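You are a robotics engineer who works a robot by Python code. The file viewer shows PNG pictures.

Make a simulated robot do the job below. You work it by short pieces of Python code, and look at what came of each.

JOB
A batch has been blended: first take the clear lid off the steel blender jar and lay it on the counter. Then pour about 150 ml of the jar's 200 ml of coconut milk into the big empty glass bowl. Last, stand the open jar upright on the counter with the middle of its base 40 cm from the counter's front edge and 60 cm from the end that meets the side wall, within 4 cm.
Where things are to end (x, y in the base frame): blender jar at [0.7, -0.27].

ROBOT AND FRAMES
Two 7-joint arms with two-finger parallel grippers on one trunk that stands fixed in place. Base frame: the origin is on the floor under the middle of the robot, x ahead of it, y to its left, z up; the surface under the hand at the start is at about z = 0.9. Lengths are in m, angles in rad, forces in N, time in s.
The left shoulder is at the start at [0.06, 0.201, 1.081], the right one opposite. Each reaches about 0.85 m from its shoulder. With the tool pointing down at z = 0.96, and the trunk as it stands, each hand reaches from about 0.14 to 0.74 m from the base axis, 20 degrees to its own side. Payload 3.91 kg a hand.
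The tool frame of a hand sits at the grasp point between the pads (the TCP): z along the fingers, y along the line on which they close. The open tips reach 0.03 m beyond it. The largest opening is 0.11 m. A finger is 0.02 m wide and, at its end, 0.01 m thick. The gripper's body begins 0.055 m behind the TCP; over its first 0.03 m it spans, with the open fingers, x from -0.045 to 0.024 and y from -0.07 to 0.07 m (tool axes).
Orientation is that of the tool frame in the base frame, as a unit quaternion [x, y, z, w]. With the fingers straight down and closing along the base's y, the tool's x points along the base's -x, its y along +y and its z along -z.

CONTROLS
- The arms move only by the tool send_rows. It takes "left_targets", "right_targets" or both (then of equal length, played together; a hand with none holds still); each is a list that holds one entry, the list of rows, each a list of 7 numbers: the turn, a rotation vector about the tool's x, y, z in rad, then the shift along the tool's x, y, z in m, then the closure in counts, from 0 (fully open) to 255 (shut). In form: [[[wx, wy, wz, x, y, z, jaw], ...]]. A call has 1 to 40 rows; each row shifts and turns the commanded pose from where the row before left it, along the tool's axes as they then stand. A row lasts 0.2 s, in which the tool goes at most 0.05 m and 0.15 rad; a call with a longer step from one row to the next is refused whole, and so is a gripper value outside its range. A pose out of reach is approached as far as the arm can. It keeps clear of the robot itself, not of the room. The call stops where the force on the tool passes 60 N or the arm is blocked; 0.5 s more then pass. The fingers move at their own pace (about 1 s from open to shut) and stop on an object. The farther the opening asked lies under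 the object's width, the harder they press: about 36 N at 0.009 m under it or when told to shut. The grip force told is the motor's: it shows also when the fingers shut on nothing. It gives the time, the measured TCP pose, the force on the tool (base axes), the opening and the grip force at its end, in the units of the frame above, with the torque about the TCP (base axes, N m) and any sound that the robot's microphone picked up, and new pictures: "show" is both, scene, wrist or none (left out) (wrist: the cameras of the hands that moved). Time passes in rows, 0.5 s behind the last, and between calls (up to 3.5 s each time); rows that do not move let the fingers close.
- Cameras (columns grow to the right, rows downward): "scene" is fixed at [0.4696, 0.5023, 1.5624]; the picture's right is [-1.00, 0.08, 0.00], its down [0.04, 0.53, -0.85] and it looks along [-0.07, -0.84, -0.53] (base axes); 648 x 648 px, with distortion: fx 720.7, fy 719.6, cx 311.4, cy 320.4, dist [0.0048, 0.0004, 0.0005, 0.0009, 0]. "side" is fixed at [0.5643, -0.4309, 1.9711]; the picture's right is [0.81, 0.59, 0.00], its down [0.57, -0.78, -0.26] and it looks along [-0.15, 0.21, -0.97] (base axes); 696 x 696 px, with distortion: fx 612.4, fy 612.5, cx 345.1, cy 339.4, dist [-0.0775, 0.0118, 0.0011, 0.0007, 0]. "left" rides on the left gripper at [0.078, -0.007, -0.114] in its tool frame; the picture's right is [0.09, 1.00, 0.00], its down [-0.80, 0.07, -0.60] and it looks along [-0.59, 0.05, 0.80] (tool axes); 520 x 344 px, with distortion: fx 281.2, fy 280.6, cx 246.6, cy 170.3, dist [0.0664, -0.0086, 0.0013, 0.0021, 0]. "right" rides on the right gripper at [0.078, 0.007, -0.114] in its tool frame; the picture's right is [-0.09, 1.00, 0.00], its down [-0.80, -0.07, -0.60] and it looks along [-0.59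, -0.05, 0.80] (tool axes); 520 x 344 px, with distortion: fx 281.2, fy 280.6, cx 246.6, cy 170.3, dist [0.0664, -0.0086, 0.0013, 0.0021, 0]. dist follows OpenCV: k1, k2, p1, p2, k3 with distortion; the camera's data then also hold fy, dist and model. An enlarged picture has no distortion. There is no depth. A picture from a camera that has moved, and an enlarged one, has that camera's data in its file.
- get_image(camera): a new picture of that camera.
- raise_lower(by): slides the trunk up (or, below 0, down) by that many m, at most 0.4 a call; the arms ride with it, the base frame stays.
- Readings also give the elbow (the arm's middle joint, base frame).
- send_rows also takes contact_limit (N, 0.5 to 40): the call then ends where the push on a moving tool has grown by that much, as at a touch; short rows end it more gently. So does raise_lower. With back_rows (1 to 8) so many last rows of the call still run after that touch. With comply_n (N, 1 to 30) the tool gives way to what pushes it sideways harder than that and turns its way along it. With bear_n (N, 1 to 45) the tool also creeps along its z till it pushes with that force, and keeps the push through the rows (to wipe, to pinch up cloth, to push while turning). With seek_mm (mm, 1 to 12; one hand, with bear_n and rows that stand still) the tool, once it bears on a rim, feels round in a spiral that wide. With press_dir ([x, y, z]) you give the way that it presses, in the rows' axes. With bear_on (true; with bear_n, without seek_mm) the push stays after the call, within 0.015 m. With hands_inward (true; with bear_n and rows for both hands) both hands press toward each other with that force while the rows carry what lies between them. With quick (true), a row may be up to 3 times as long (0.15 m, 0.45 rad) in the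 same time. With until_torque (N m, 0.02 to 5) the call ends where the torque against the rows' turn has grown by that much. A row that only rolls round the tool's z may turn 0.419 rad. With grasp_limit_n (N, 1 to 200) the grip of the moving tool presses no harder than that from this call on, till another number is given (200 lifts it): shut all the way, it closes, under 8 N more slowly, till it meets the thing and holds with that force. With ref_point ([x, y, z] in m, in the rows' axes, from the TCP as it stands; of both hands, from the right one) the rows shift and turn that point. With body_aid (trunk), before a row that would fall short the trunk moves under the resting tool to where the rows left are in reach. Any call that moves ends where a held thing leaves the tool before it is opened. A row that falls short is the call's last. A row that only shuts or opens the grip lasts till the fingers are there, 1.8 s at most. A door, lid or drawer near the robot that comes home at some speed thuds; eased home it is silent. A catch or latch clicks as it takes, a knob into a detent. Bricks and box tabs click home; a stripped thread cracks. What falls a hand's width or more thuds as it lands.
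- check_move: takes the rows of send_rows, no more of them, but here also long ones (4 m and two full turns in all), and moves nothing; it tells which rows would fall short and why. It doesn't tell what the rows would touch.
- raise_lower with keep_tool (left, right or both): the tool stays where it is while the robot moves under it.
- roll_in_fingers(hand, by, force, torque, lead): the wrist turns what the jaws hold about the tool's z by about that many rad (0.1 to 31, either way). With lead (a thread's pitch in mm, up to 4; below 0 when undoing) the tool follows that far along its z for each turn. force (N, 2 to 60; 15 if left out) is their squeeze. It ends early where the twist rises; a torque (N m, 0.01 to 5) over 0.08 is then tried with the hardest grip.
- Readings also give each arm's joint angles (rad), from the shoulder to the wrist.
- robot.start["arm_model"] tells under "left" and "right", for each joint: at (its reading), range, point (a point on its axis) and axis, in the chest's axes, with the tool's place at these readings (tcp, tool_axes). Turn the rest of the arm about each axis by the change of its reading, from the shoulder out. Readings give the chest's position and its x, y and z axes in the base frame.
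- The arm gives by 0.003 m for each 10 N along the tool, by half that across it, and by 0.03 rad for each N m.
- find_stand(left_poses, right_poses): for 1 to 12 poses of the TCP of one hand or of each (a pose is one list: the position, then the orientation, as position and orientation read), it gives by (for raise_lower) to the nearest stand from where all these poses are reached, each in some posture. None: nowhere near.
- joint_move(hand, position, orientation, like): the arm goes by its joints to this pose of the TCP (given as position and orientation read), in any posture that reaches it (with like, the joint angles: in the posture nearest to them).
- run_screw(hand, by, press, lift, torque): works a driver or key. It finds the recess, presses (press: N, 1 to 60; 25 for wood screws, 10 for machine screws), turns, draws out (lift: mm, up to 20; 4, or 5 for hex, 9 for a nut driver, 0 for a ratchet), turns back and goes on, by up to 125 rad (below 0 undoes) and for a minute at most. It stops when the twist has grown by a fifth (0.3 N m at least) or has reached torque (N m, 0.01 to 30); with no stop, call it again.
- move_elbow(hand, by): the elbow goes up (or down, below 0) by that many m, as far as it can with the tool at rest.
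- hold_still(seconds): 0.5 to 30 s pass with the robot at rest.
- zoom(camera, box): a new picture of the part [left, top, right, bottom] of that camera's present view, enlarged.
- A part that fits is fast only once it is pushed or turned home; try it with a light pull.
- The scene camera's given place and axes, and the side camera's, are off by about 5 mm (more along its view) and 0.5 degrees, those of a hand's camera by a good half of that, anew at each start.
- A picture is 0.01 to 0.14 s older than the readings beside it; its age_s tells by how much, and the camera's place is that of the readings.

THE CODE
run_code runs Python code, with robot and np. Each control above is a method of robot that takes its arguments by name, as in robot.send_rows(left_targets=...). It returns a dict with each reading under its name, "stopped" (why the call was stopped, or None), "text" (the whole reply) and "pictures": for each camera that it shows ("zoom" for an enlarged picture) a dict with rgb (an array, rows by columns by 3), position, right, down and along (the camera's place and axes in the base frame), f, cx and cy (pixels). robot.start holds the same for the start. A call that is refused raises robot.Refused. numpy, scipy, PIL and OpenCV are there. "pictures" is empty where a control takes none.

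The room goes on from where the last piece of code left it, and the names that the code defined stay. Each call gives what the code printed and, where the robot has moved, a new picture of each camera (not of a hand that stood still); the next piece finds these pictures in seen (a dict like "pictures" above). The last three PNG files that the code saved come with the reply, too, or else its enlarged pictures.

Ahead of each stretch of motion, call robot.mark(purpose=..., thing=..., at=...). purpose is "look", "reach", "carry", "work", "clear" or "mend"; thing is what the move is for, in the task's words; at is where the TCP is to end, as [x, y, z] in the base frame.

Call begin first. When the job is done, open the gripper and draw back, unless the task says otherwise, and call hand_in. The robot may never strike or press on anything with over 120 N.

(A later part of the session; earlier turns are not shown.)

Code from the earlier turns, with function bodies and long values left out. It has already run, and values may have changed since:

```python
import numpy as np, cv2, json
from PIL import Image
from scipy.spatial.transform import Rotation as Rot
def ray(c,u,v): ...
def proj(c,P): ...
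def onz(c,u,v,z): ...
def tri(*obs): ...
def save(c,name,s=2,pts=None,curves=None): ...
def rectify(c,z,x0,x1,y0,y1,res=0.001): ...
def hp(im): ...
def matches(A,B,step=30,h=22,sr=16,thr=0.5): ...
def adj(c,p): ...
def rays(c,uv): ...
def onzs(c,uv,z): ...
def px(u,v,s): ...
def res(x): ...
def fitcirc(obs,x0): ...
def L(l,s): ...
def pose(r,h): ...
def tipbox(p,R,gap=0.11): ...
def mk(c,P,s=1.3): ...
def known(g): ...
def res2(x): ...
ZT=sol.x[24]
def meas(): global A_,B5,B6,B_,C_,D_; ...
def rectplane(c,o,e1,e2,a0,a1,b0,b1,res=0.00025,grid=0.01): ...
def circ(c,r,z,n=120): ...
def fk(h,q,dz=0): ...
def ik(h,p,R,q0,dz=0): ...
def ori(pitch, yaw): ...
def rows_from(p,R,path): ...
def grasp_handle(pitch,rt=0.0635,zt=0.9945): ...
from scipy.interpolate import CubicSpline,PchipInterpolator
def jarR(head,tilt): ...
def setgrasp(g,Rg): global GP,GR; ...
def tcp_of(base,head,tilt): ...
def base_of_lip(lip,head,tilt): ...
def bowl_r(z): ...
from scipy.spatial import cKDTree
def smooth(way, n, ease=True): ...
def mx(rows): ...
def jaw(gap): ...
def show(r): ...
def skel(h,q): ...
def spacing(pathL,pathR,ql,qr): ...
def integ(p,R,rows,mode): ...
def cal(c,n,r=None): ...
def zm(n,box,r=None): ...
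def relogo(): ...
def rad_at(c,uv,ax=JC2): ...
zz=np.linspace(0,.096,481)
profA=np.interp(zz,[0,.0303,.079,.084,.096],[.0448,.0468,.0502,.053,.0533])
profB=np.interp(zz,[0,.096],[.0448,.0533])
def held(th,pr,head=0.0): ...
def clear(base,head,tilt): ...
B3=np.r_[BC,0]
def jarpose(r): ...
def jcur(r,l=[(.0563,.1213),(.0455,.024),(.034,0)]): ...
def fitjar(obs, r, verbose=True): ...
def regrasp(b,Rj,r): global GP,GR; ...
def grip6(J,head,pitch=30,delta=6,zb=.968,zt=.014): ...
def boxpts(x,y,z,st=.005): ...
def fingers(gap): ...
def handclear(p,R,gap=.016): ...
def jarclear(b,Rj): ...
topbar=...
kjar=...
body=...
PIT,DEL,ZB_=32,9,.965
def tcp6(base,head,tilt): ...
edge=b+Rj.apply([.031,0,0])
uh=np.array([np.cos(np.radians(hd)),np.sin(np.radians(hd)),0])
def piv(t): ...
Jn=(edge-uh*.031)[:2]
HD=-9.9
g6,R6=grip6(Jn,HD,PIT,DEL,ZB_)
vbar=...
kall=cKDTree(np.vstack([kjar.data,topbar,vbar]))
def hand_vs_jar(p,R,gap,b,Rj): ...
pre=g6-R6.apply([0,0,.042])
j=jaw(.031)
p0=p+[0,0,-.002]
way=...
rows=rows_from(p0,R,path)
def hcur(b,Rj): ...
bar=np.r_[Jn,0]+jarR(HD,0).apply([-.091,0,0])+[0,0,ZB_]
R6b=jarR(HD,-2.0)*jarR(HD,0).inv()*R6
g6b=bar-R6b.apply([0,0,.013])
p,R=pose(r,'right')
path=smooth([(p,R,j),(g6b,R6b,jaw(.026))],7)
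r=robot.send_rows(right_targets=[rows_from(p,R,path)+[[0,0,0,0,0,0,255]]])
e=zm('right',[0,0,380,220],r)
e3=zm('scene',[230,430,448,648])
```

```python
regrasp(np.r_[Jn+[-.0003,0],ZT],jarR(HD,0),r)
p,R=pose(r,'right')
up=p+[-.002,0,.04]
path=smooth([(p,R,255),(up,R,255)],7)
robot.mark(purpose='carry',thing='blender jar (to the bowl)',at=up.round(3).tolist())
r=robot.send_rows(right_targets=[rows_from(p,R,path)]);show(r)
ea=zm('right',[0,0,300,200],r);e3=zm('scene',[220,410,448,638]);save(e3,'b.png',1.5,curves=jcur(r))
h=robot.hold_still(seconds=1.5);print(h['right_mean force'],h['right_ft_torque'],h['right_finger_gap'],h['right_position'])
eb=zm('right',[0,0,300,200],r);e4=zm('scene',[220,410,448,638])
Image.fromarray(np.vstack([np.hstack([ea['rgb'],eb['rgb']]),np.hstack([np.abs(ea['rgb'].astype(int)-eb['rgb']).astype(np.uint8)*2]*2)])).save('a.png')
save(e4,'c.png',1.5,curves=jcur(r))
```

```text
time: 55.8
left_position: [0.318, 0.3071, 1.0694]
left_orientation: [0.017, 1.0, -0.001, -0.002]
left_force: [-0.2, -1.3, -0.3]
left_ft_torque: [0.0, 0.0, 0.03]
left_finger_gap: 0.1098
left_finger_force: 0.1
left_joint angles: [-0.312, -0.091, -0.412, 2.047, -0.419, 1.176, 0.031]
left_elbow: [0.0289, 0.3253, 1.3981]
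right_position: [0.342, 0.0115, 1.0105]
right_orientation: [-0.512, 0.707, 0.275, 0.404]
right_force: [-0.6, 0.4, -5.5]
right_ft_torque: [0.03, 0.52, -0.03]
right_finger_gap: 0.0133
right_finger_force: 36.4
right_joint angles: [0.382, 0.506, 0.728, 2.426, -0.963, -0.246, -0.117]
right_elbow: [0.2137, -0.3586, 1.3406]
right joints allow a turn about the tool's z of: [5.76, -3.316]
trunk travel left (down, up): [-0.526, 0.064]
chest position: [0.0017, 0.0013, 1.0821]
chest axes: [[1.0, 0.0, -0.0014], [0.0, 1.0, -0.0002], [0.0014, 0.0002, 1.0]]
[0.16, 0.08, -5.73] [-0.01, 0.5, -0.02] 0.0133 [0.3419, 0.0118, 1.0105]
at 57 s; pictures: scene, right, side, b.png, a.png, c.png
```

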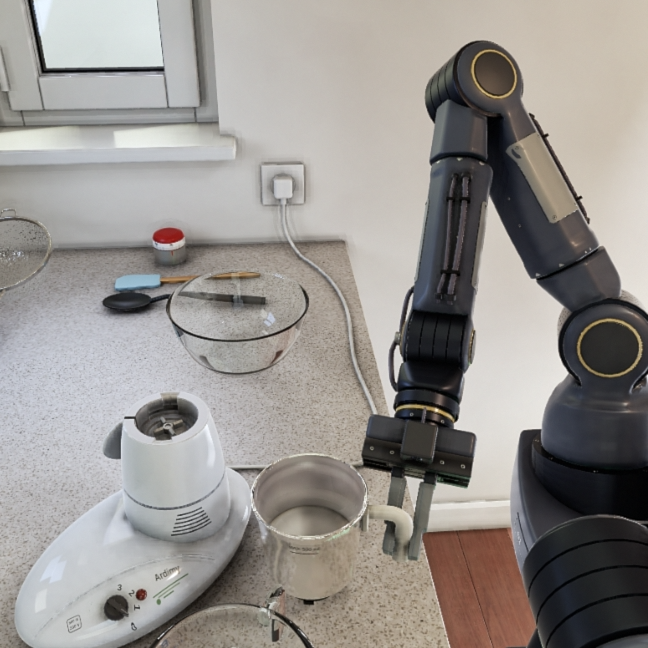

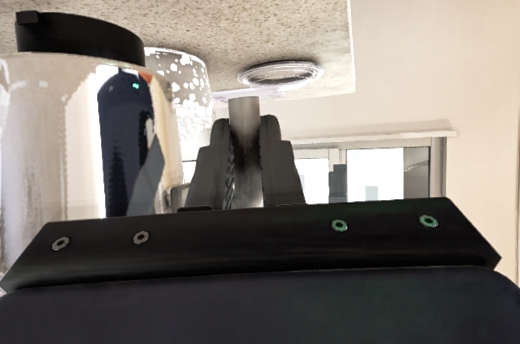

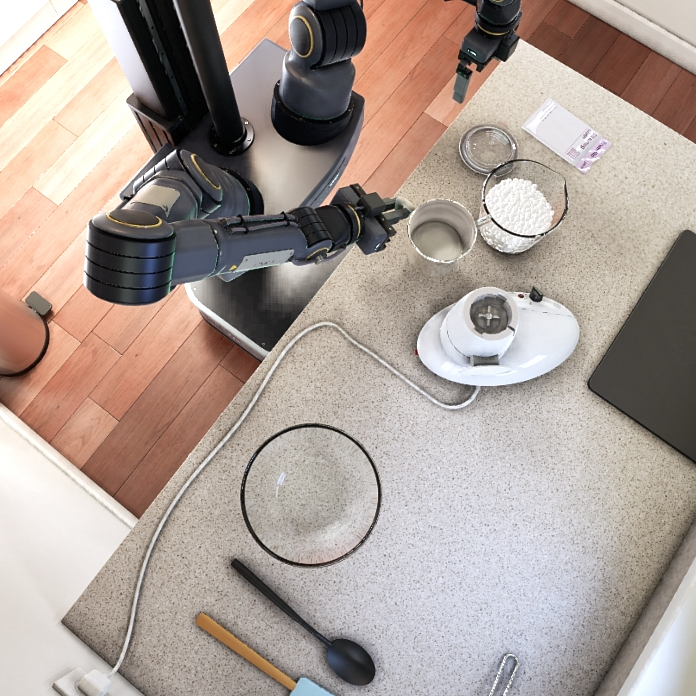

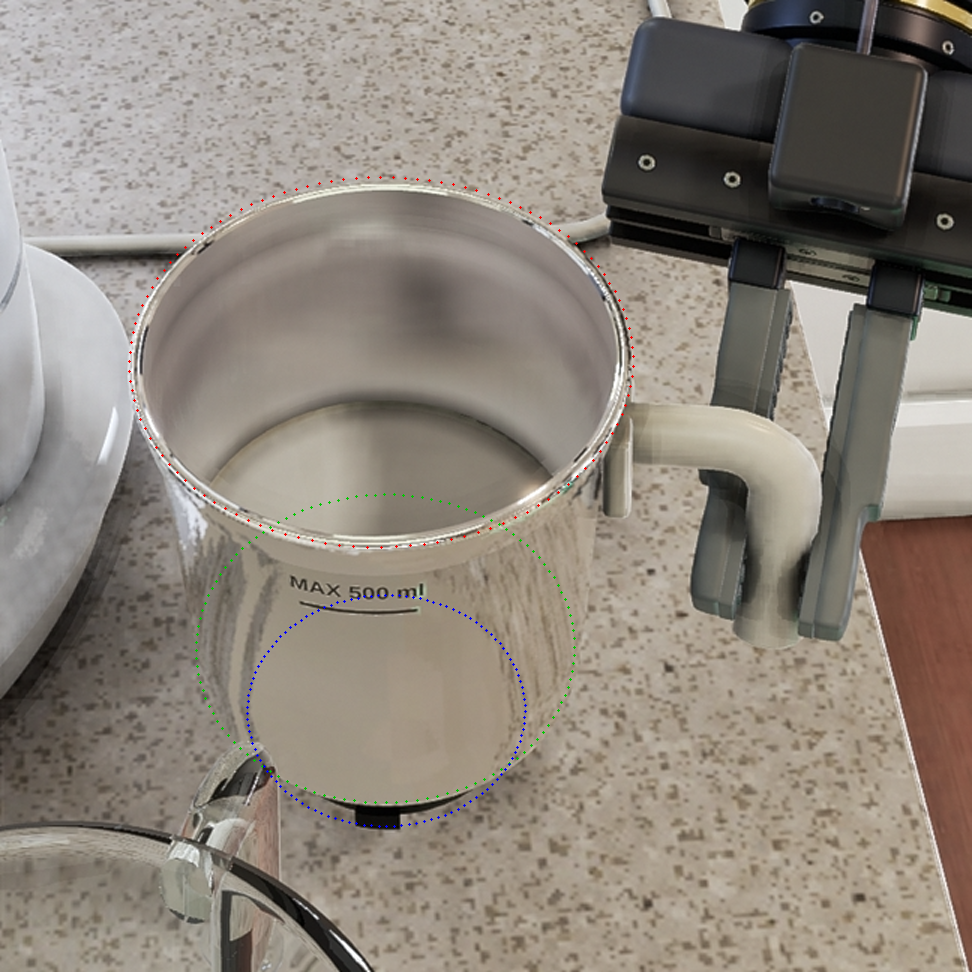

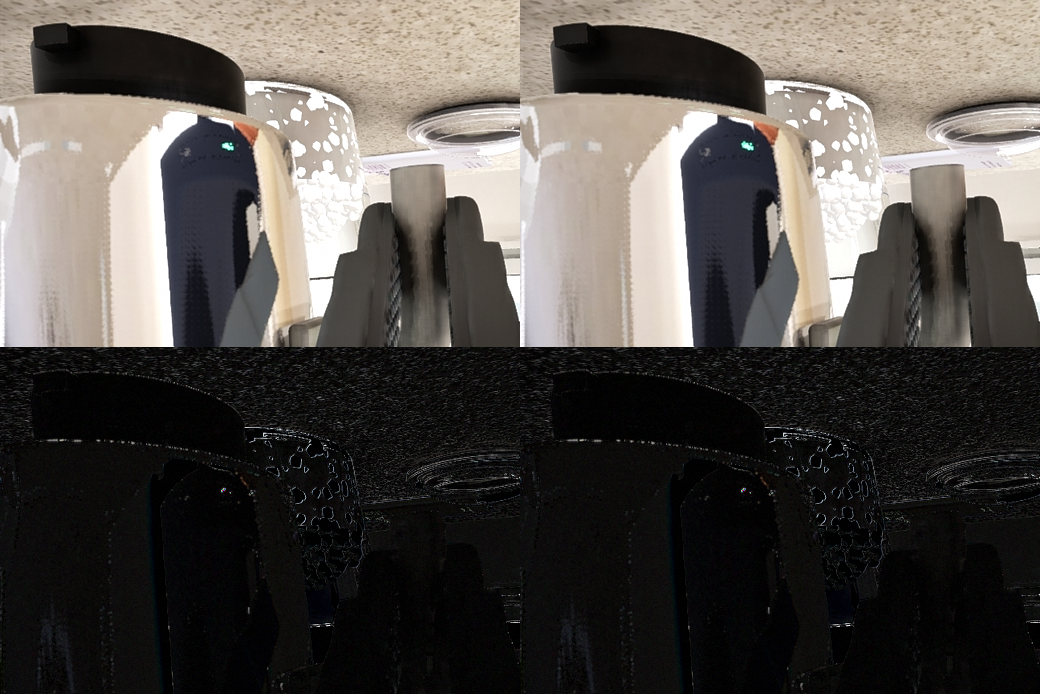

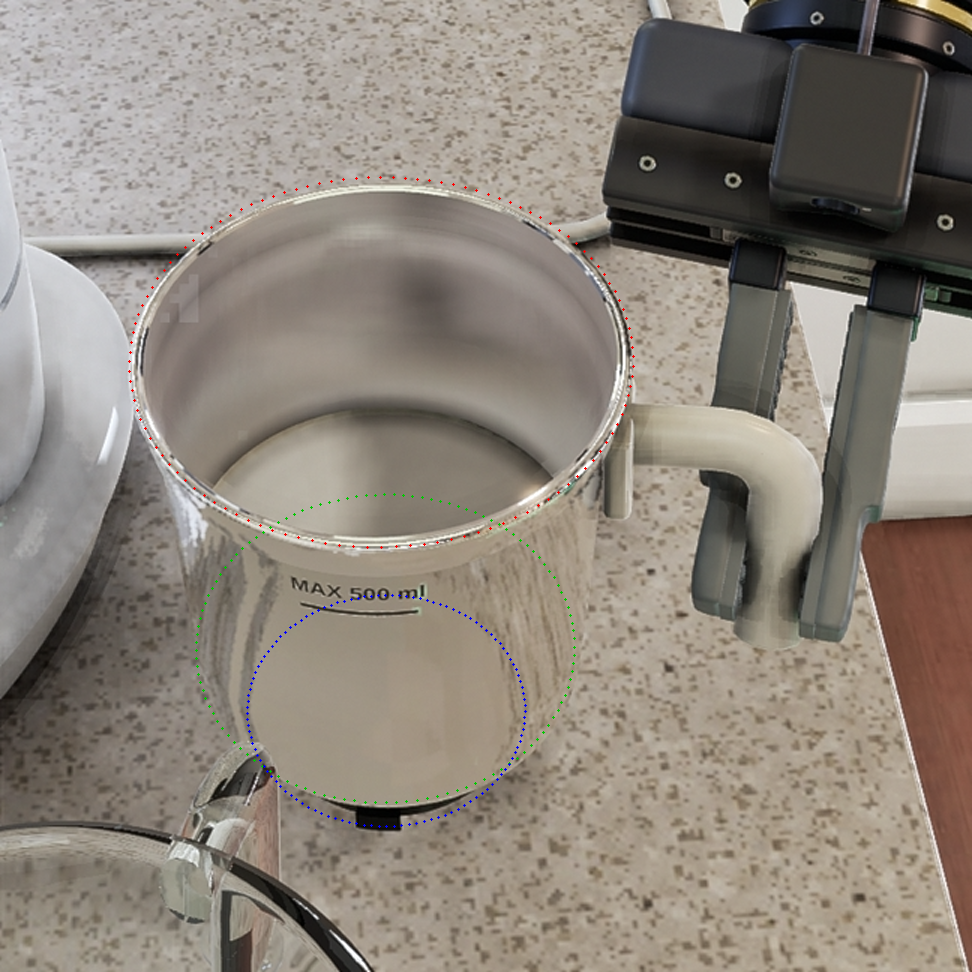

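```python
GR=Rot.from_euler('y',-0.5,degrees=True)*GR
piv6=np.array([-.091,0,.064]);GP=piv6+Rot.from_euler('y',-0.5,degrees=True).apply(GP-piv6)
def ease(n):
    t=np.arange(1,n+1)/n;tt=np.linspace(0,1,1001);v=np.minimum(1,np.minimum(tt,1-tt)/0.3);v=v*v*(3-2*v)+0.03;c=np.cumsum(v);return np.interp(t,tt,(c-c[0])/(c[-1]-c[0]))
def jarpath(JW,n,r):
    # JW: (base, heading, tilt); starts from the measured pose and blends out its residue
    X=np.array([[*w[0],w[1],w[2]] for w in JW],float)
    T=[tcp_of(*w) for w in JW];d=[max(np.linalg.norm(a[0]-b[0]),np.linalg.norm(np.array(u_[0])-v_[0]),(a[1].inv()*b[1]).magnitude()/4) for a,b,u_,v_ in zip(T[:-1],T[1:],JW[:-1],JW[1:])]
    s=np.r_[0,np.cumsum(d)];s/=s[-1];f=PchipInterpolator(s,X)
    p,R=pose(r,'right');dp=p-T[0][0];dr=(R*T[0][1].inv()).as_rotvec();out=[];js=[]
    for t in ease(n):
        x=f(t);a,b=tcp_of(x[:3],x[3],x[4]);out.append((a+dp*(1-t),Rot.from_rotvec(dr*(1-t))*b,255));js.append(x)
    return out,js
def now(r):
    b,Rj=jarpose(r);h,t,_=Rj.as_euler('ZYX',degrees=True);return (b,h,t)
H=-70
lipz=lambda t:np.interp(t,[15,30,40,46,50,55,60,65,70,75],[1.135,1.113,1.102,1.094,1.088,1.079,1.068,1.057,1.048,1.042])
pourpose=lambda t:(base_of_lip(B3+[0,0,lipz(t)],H,t),H,t)
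JW=[now(r),([.433,-.005,1.0],-14,0),([.432,-.06,1.04],-25,0),([.44,-.16,1.048],-43,0),([.46,-.26,1.045],-60,6),pourpose(26),pourpose(38),pourpose(46)]
path,js=jarpath(JW,34,r)
p,R=pose(r,'right');rows=rows_from(p,R,path);print(mx(rows))
for (a,b_,_),x in list(zip(path,js))[::2]:print(x.round(3),list(jarclear(x[:3],jarR(x[3],x[4])).values()),list(handclear(a,b_).values()))
rest=[(*tcp_of(*w),255) for w in[pourpose(60),pourpose(75),pourpose(25),([.58,-.34,1.06],-58,0),([.69,-.28,1.02],-48,0),([.70,-.27,ZT],-48,0)]]
print(robot.check_move(right_targets=[rows_from(p,R,path+rest)])['text'])
```

```text
(np.float64(0.027), np.float64(0.078))
[ 4.350e-01  7.000e-03  9.390e-01 -9.883e+00  1.022e+00] [0.306, 0.051, 0.027] [0.241, 0.143, 0.083]
[ 4.3500e-01  7.0000e-03  9.4600e-01 -1.0045e+01  8.7500e-01] [0.308, 0.053, 0.028] [0.244, 0.145, 0.09]
[ 4.3400e-01  5.0000e-03  9.6400e-01 -1.0816e+01  4.9300e-01] [0.309, 0.057, 0.031] [0.254, 0.149, 0.107]
[ 4.3300e-01 -2.0000e-03  9.9200e-01 -1.3026e+01  4.3000e-02] [0.304, 0.059, 0.039] [0.27, 0.158, 0.133]
[  0.432  -0.023   1.022 -17.998   0.   ] [0.286, 0.055, 0.065] [0.28, 0.17, 0.163]
[  0.432  -0.065   1.041 -26.035   0.   ] [0.249, 0.05, 0.109] [0.282, 0.166, 0.182]
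[  0.435  -0.11    1.046 -34.147   0.   ] [0.208, 0.051, 0.151] [0.266, 0.152, 0.187]
[  0.44   -0.156   1.048 -42.304   0.   ] [0.164, 0.064, 0.195] [0.241, 0.14, 0.189]
[  0.447  -0.202   1.047 -50.529   1.308] [0.119, 0.085, 0.238] [0.215, 0.133, 0.192]
[  0.457  -0.246   1.046 -58.068   4.683] [0.076, 0.11, 0.282] [0.187, 0.132, 0.197]
[  0.466  -0.288   1.043 -63.339   9.305] [0.04, 0.13, 0.323] [0.159, 0.139, 0.2]
[  0.475  -0.331   1.038 -67.827  16.587] [0.024, 0.16, 0.366] [0.124, 0.165, 0.202]
[  0.48   -0.353   1.035 -69.98   25.15 ] [0.025, 0.178, 0.391] [0.111, 0.183, 0.207]
[  0.476  -0.344   1.04  -70.     33.965] [0.023, 0.173, 0.386] [0.121, 0.192, 0.218]
[  0.473  -0.336   1.046 -70.     40.717] [0.02, 0.169, 0.381] [0.129, 0.2, 0.227]
[  0.472  -0.333   1.049 -70.     44.449] [0.019, 0.168, 0.38] [0.133, 0.204, 0.231]
[  0.472  -0.332   1.05  -70.     45.805] [0.018, 0.168, 0.38] [0.134, 0.206, 0.233]
every row is in reach
at 57 s; pictures: scene, side
```

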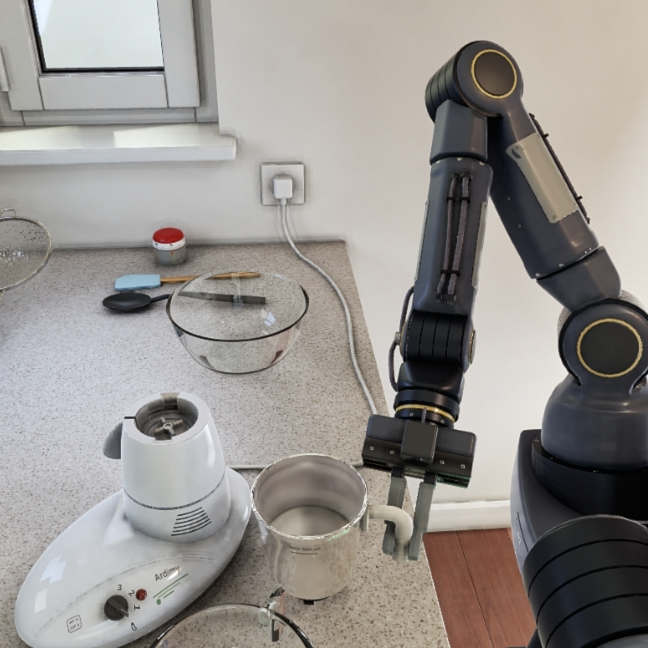

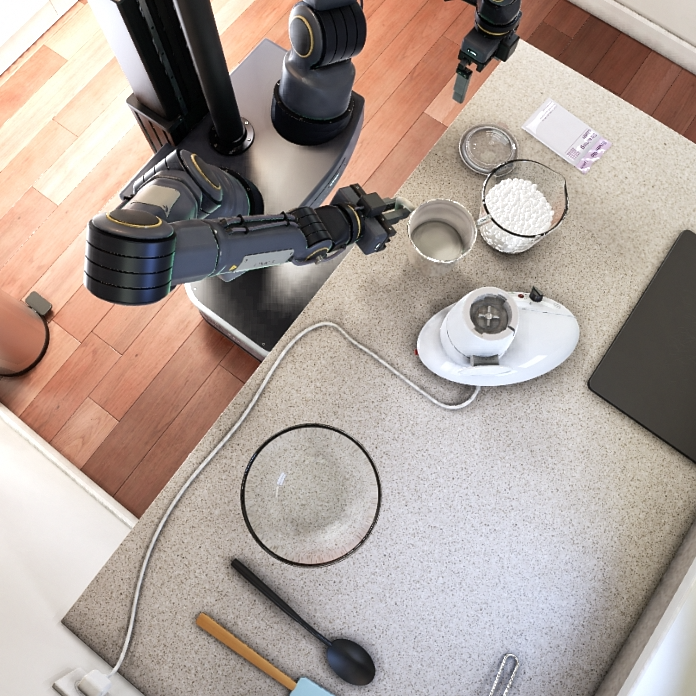

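```python
JW=[now(r),([.433,-.005,1.0],-14,0),([.432,-.06,1.04],-25,0),([.44,-.16,1.048],-43,0),([.457,-.255,1.048],-59,5),([.469,-.318,1.048],-68,22),pourpose(45)]
path,js=jarpath(JW,33,r)
print(min(jarclear(x[:3],jarR(x[3],x[4]))['jbowl'] for x in js))
rows=rows_from(p,R,path);print(mx(rows))
robot.mark(purpose='carry',thing='blender jar (over the big glass bowl)',at=path[-1][0].round(3).tolist())
r=robot.send_rows(right_targets=[rows]);show(r);print(path[-1][0],now(r))
h=robot.hold_still(seconds=2);print(h['right_mean force'],h['right_ft_torque']);r=h
e=zm('side',[200,350,440,590]);save(e,'a.png',1.4,curves=jcur(r))
e3=zm('scene',[140,170,380,410]);save(e3,'b.png',1.5,curves=jcur(r))
```

```text
0.019
(np.float64(0.025), np.float64(0.093))
time: 65.0
left_position: [0.3194, 0.3067, 1.0703]
left_orientation: [0.017, 1.0, 0.0, -0.002]
left_force: [0.2, 0.2, 0.3]
left_ft_torque: [0.0, 0.01, -0.04]
left_finger_gap: 0.1098
left_finger_force: 0.1
left_joint angles: [-0.312, -0.089, -0.412, 2.047, -0.419, 1.175, 0.03]
left_elbow: [0.0289, 0.3253, 1.3981]
right_position: [0.4557, -0.3197, 1.1669]
right_orientation: [0.093, 0.854, 0.351, 0.372]
right_force: [-0.6, -0.3, -5.9]
right_ft_torque: [0.27, 0.22, 0.0]
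right_finger_gap: 0.0133
right_finger_force: 35.8
right_joint angles: [1.696, 0.941, 2.028, 1.883, -0.775, 0.84, 0.442]
right_elbow: [0.0259, -0.5257, 1.1796]
right joints allow a turn about the tool's z of: [3.84, -3.665]
trunk travel left (down, up): [-0.526, 0.064]
chest position: [0.0015, -0.0013, 1.0823]
chest axes: [[1.0, 0.0, -0.0012], [0.0, 1.0, 0.0008], [0.0012, -0.0008, 1.0]]
[ 0.45550792 -0.32167746  1.16563902] (array([ 0.47250239, -0.33050412,  1.05062013]), np.float64(-69.78301657794208), np.float64(45.1097583874909))
[-0.06, -0.05, -5.88] [0.25, 0.22, 0.0]
at 67 s; pictures: scene, right, side, a.png, b.png
```

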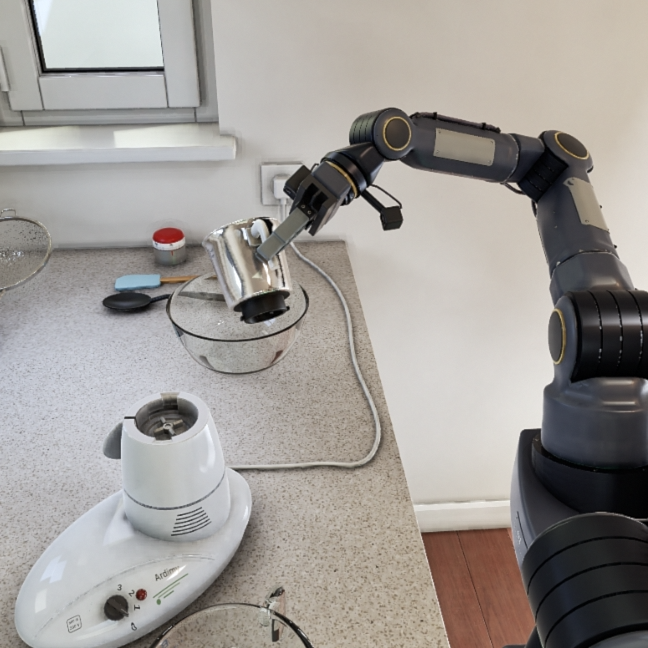

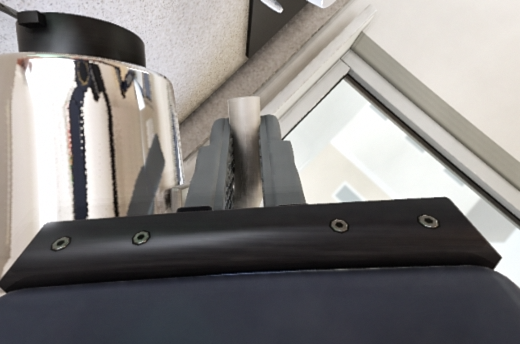

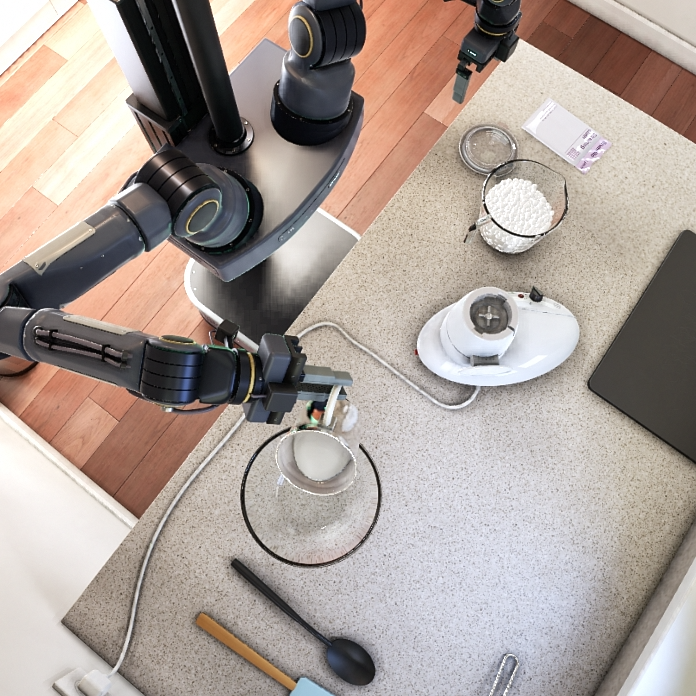

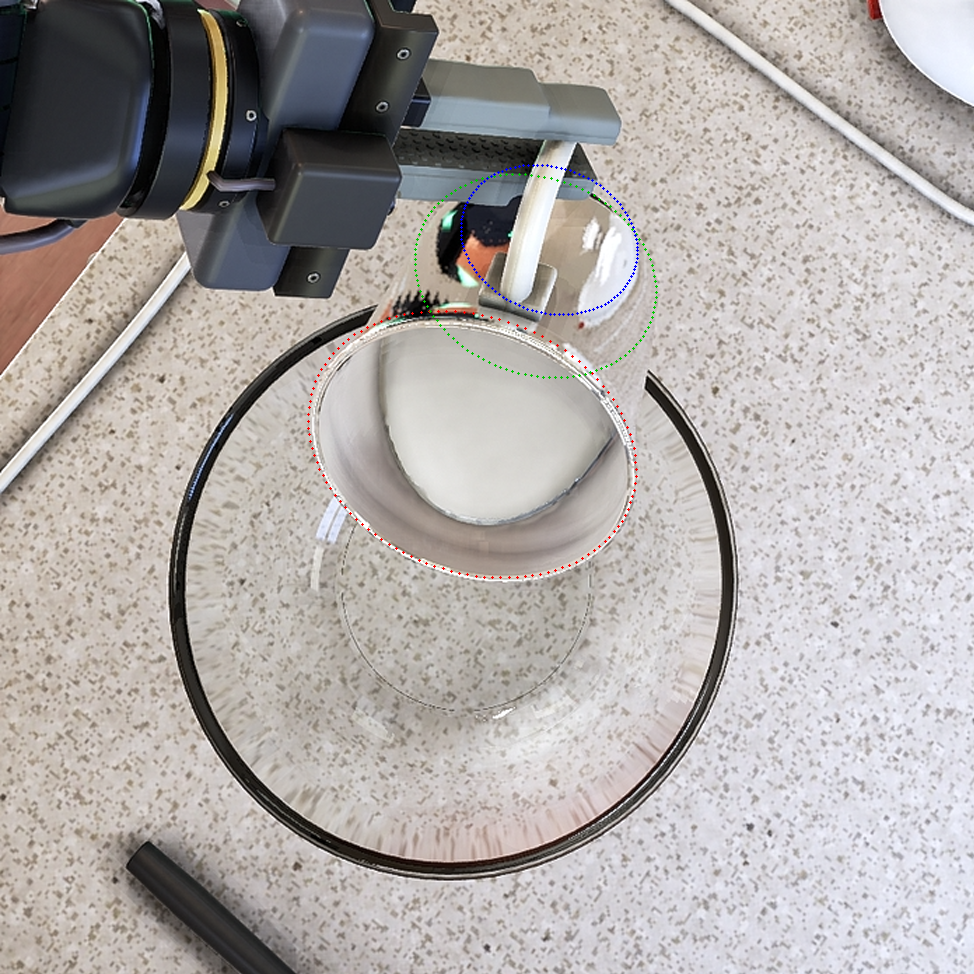

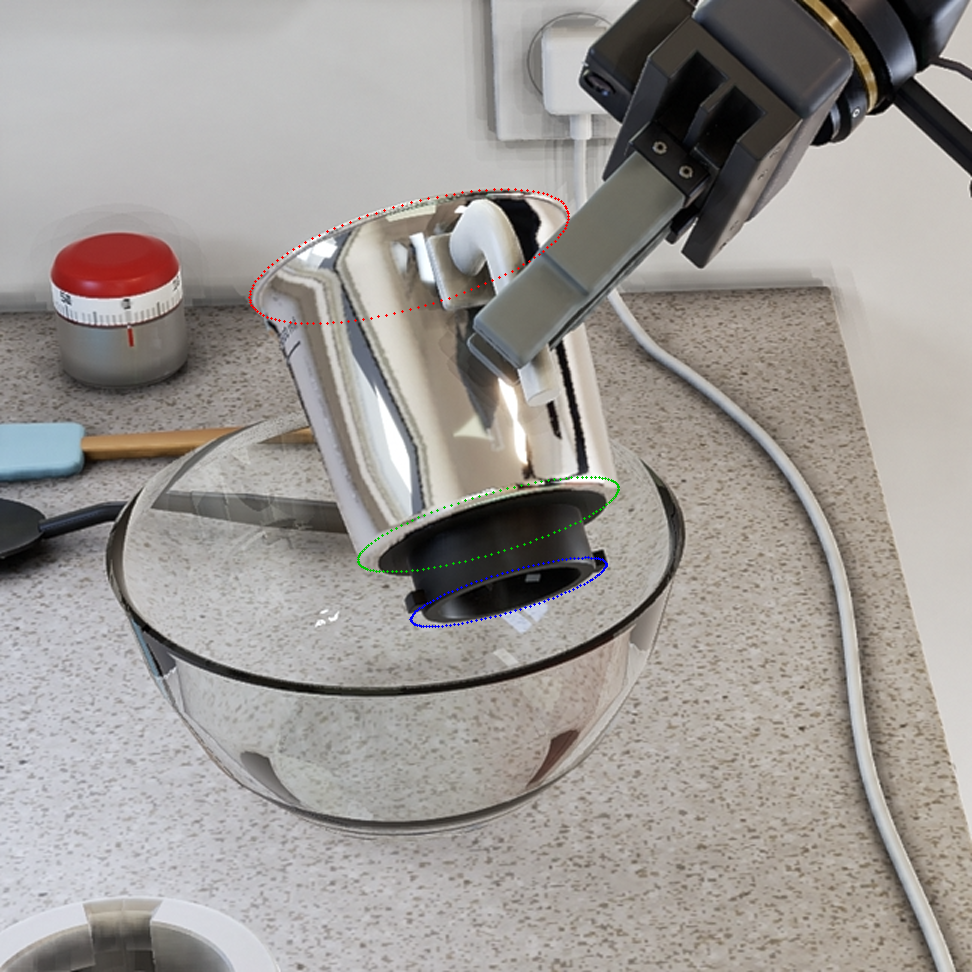

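```python
def surface(r,V,pr):
    b,Rj=jarpose(r);n=Rj.inv().apply([0,0,1]);t=np.arccos(n[2]);ph=np.arctan2(-n[1],-n[0])
    def vol(lev):
        x0=np.clip((zz*np.cos(t)-lev)/np.sin(t)/pr,-1,1);return np.trapezoid(pr**2*(np.arccos(x0)-x0*np.sqrt(1-x0**2)),zz)*1e6
    from scipy.optimize import brentq
    lev=brentq(lambda l:vol(l)-V,-.06,.12);x=(zz*np.cos(t)-lev)/np.sin(t);m=np.abs(x)<=pr
    y=np.sqrt(pr[m]**2-x[m]**2);P=np.vstack([np.c_[x[m],s*y,zz[m]+.0253][::8] for s in(-1,1)])
    return b+Rj.apply(Rot.from_euler('z',ph).apply(P))
e=zm('side',[260,400,376,516]);save(e,'c.png',1.4,curves=[jcur(r)[0],surface(r,200,profA),surface(r,200,profB)])
JW=[now(r)]+[pourpose(t) for t in(50,55,60,64,68)]
path,js=jarpath(JW,20,r);p,R=pose(r,'right')
print([round(x[4],1) for x in js],min(jarclear(x[:3],jarR(x[3],x[4]))['jbowl'] for x in js))
robot.mark(purpose='work',thing='pour coconut milk into the big glass bowl',at=path[-1][0].round(3).tolist())
r=robot.send_rows(right_targets=[rows_from(p,R,path)]);print(r['stopped'],r['right_force'],now(r))
e=zm('side',[220,380,420,580]);e3=zm('scene',[140,190,340,390])
Image.fromarray(np.hstack([e['rgb'][:648],e3['rgb']])).save('a.png')
r=robot.hold_still(seconds=2);print(r['right_mean force'],r['right_ft_torque'],now(r))
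e=zm('side',[220,380,420,580]);e3=zm('scene',[140,190,340,390])
Image.fromarray(np.hstack([e['rgb'][:648],e3['rgb']])).save('b.png')
```

```text
[np.float64(45.1), np.float64(45.4), np.float64(46.0), np.float64(47.1), np.float64(48.4), np.float64(50.0), np.float64(51.6), np.float64(53.3), np.float64(54.9), np.float64(56.5), np.float64(58.1), np.float64(59.8), np.float64(61.4), np.float64(63.0), np.float64(64.6), np.float64(66.0), np.float64(67.0), np.float64(67.6), np.float64(67.9), np.float64(68.0)] 0.018
None [-0.2, 0.4, -5.0] (array([ 0.46947654, -0.32669928,  1.05795626]), np.float64(-70.05941605770025), np.float64(67.79515405978202))
[-0.23, 0.03, -4.57] [0.06, 0.11, 0.02] (array([ 0.47097654, -0.32699928,  1.05795626]), np.float64(-70.05941605770025), np.float64(67.79515405978202))
at 75 s; pictures: scene, right, side, c.png, a.png, b.png
```

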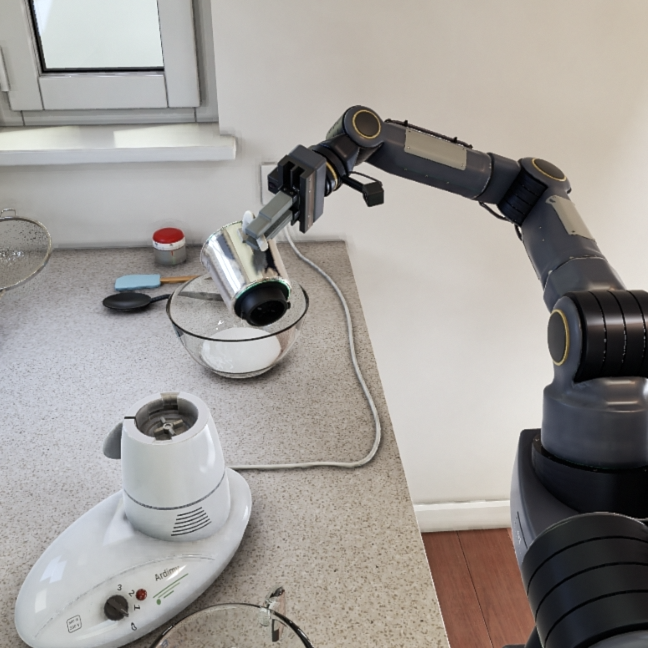

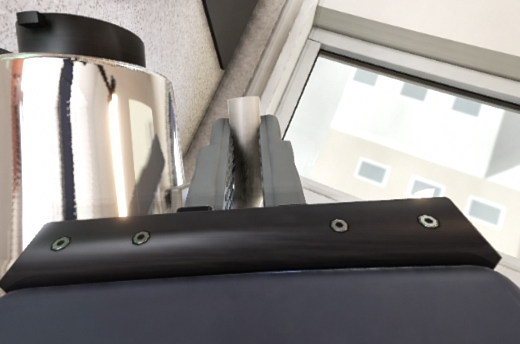

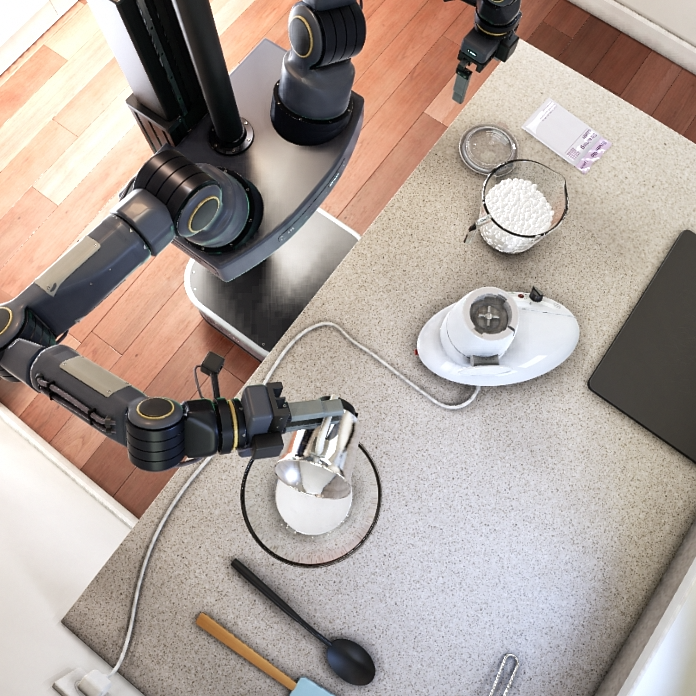

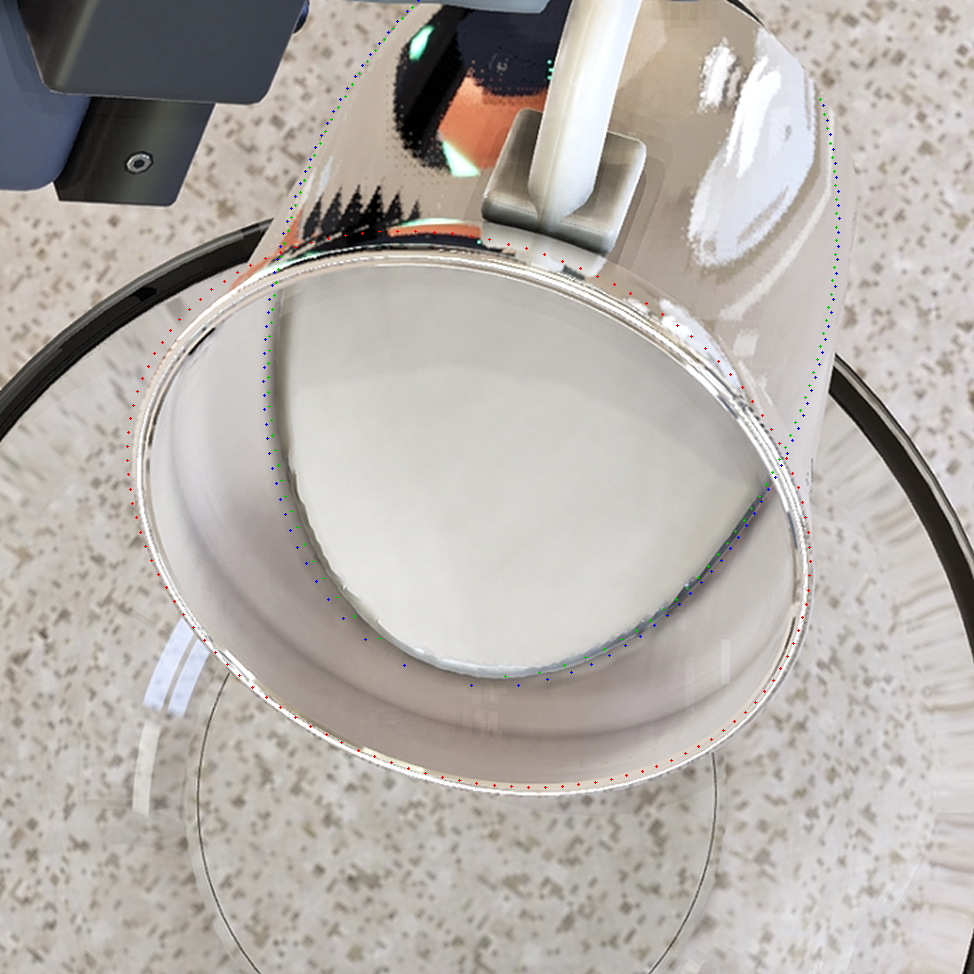

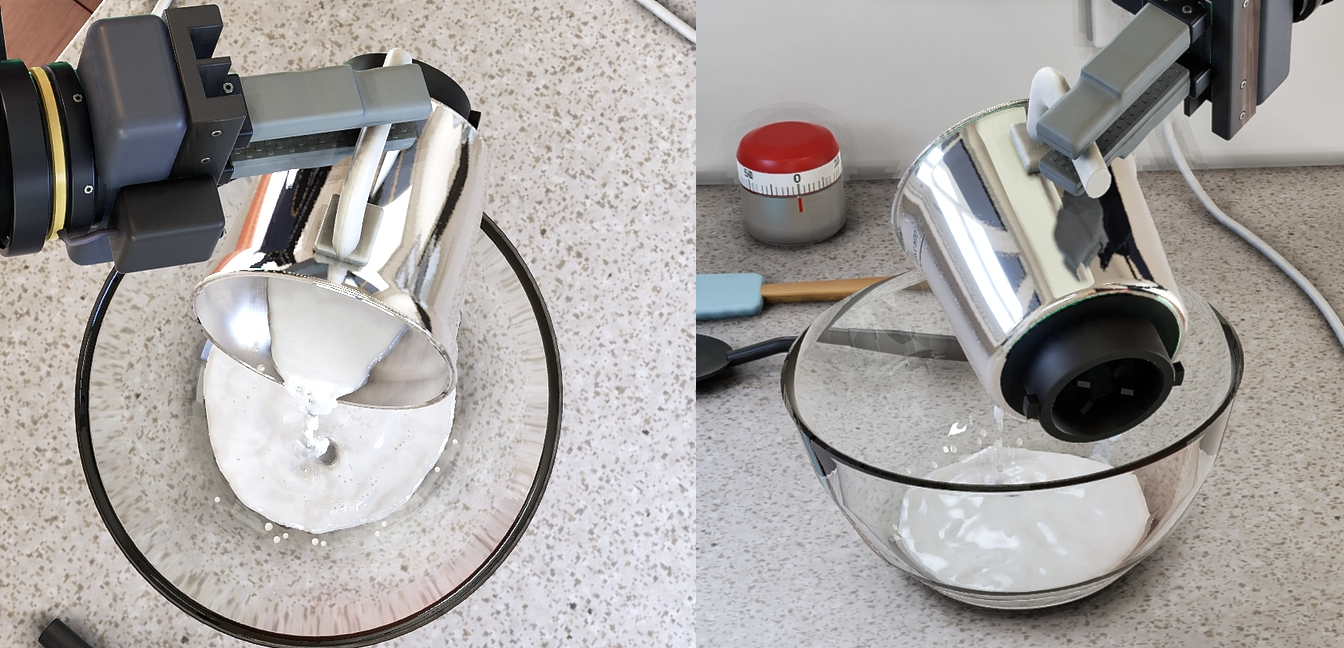

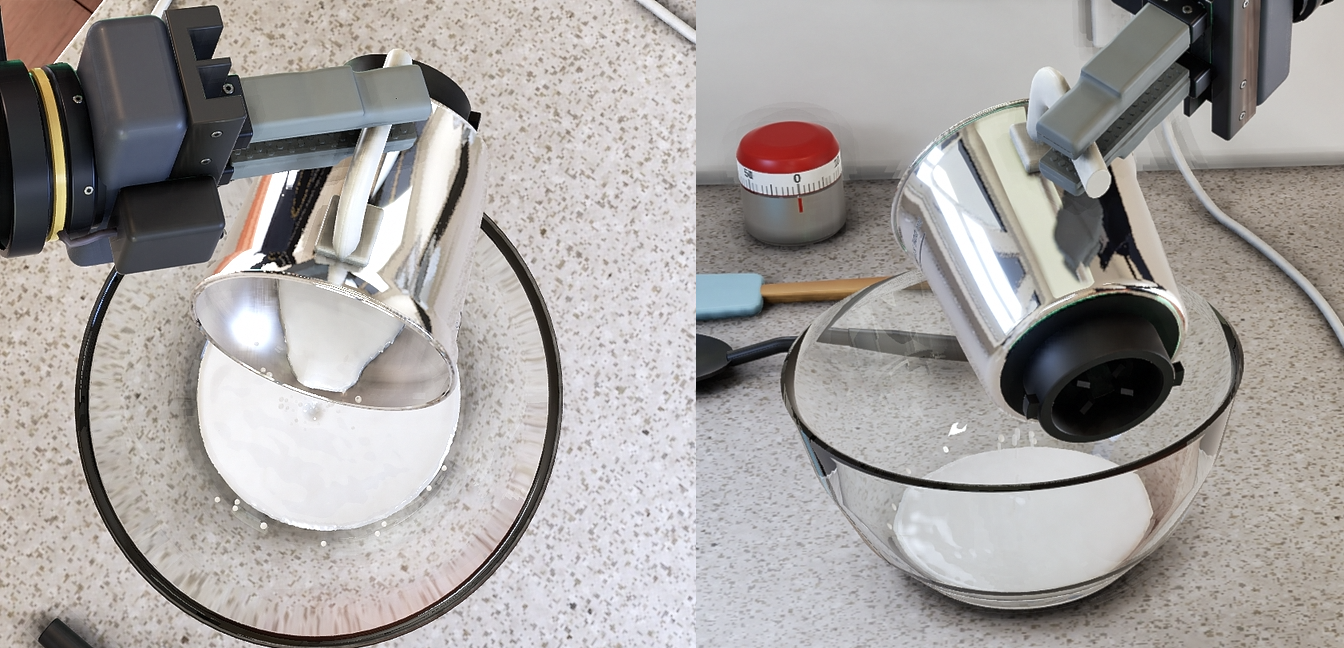

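```python
sA=zm('side',[256,420,372,536]);sB=zm('scene',[185,205,315,335]);sC=zm('scene',[175,280,305,390])
save(sA,'a.png',1.6,curves=[jcur(r)[0],surface(r,65,profA),surface(r,85,profA)])
save(sB,'b.png',1.5,curves=jcur(r,[(.0563,.1213),(.0455,.024),(.031,0)]));save(sC,'c.png',1.5)
```

```text
at 77 s; pictures: a.png, b.png, c.png
```

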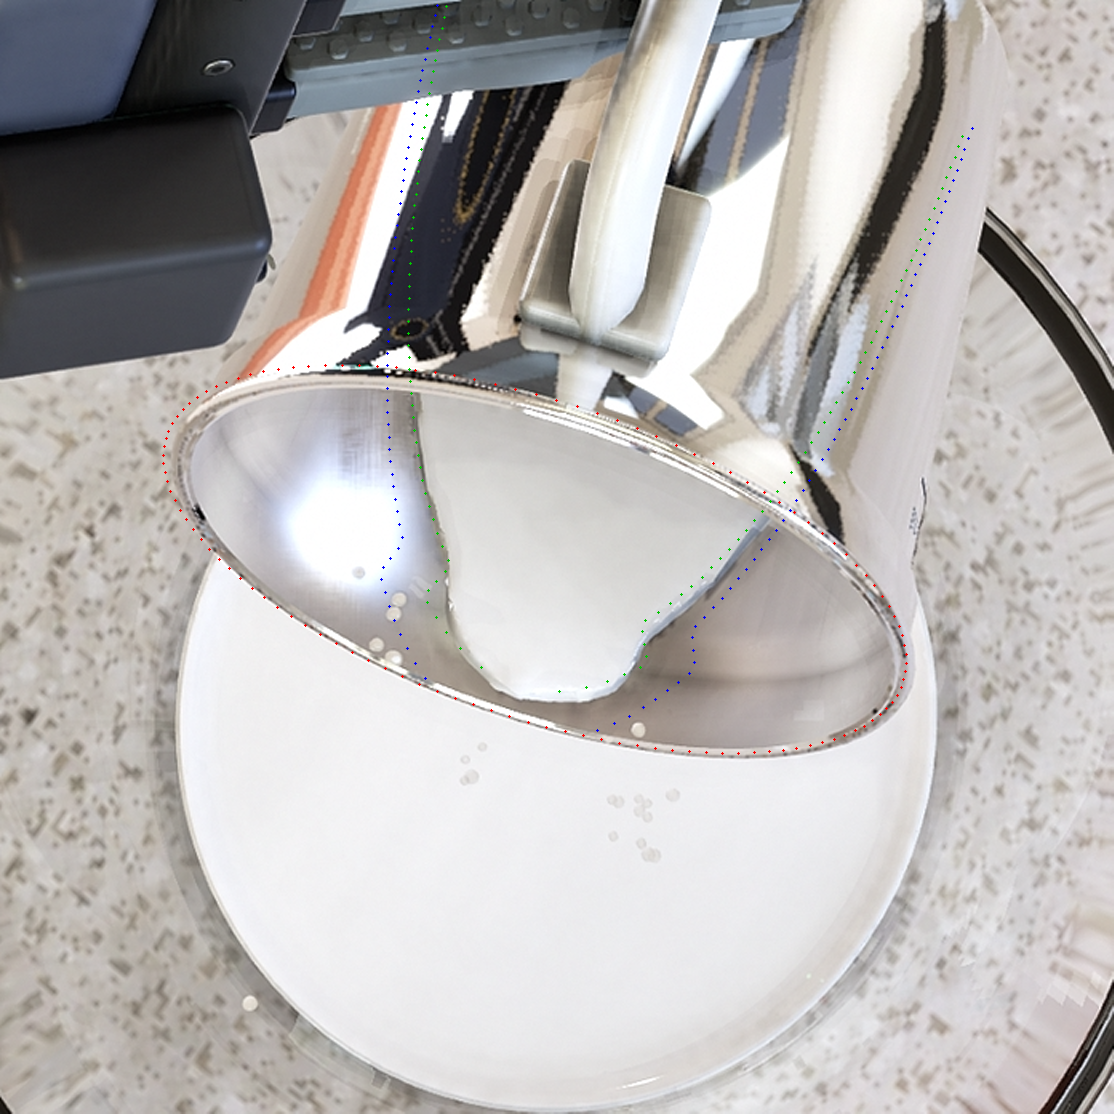

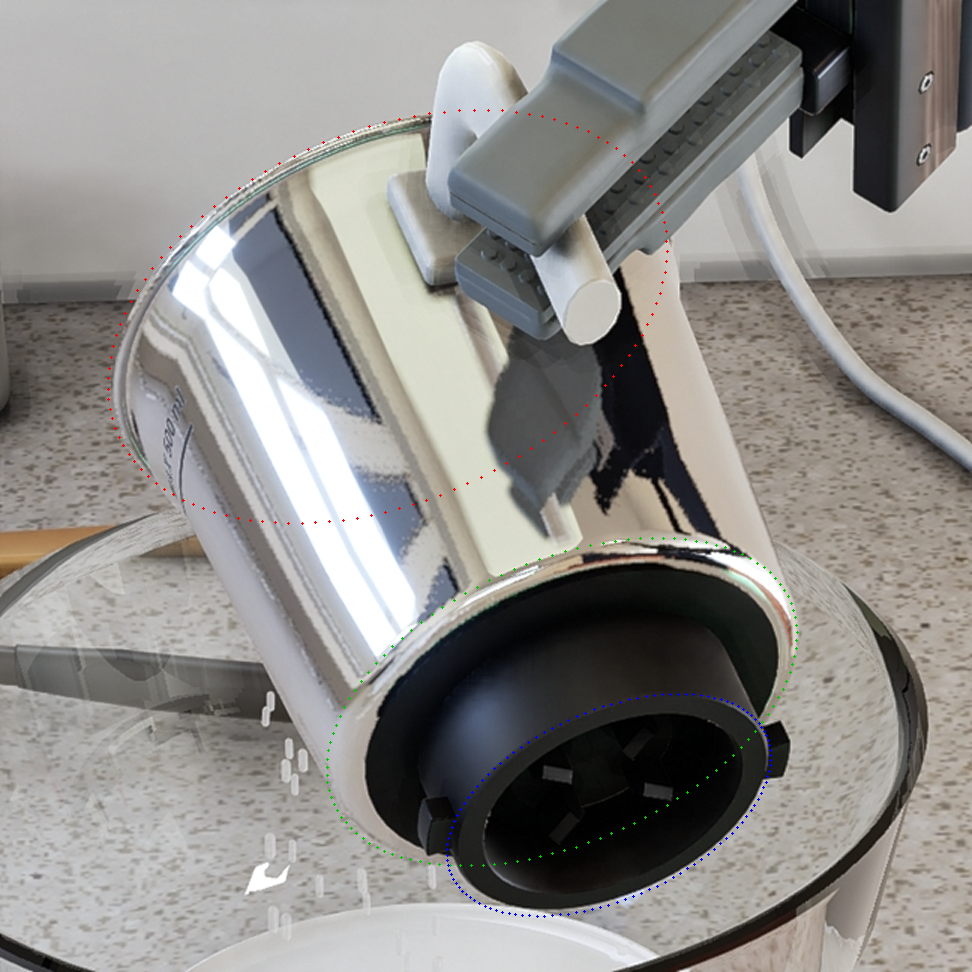

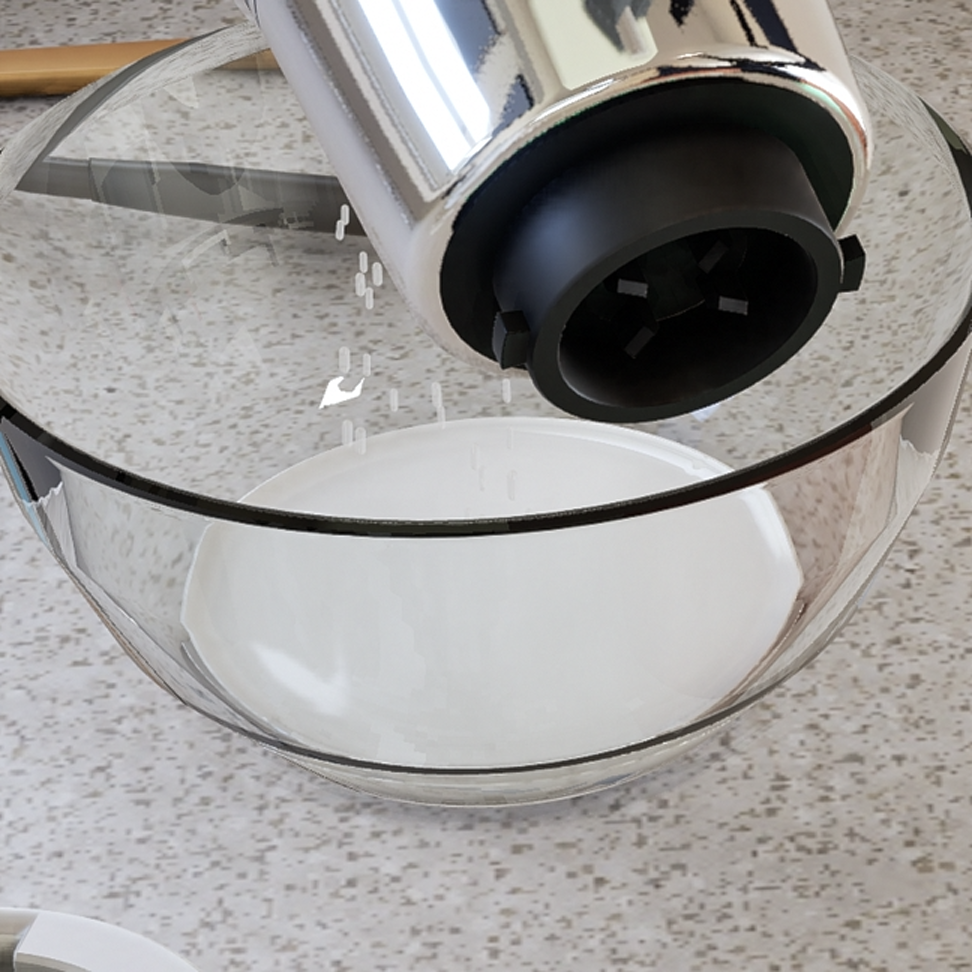

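```python
JW=[now(r),pourpose(70.3)]
path,js=jarpath(JW,4,r);p,R=pose(r,'right')
r=robot.send_rows(right_targets=[rows_from(p,R,path)+[[0,0,0,0,0,0,255]]*3]);print(r['stopped'],r['right_force'],now(r))
r=robot.hold_still(seconds=2);print(r['right_mean force'],r['right_ft_torque'],now(r))
sA=zm('side',[256,420,372,536])
save(sA,'a.png',1.6,curves=[jcur(r)[0],surface(r,45,profA),surface(r,55,profA)])
```

```text
None [-0.5, 0.2, -4.6] (array([ 0.46797723, -0.32570167,  1.06087097]), np.float64(-69.96480833690326), np.float64(70.27815227532989))
[0.06, -0.19, -4.21] [0.06, 0.08, -0.02] (array([ 0.46797723, -0.32570167,  1.06097097]), np.float64(-69.96480833690326), np.float64(70.27815227532989))
at 80 s; pictures: scene, right, side, a.png
```

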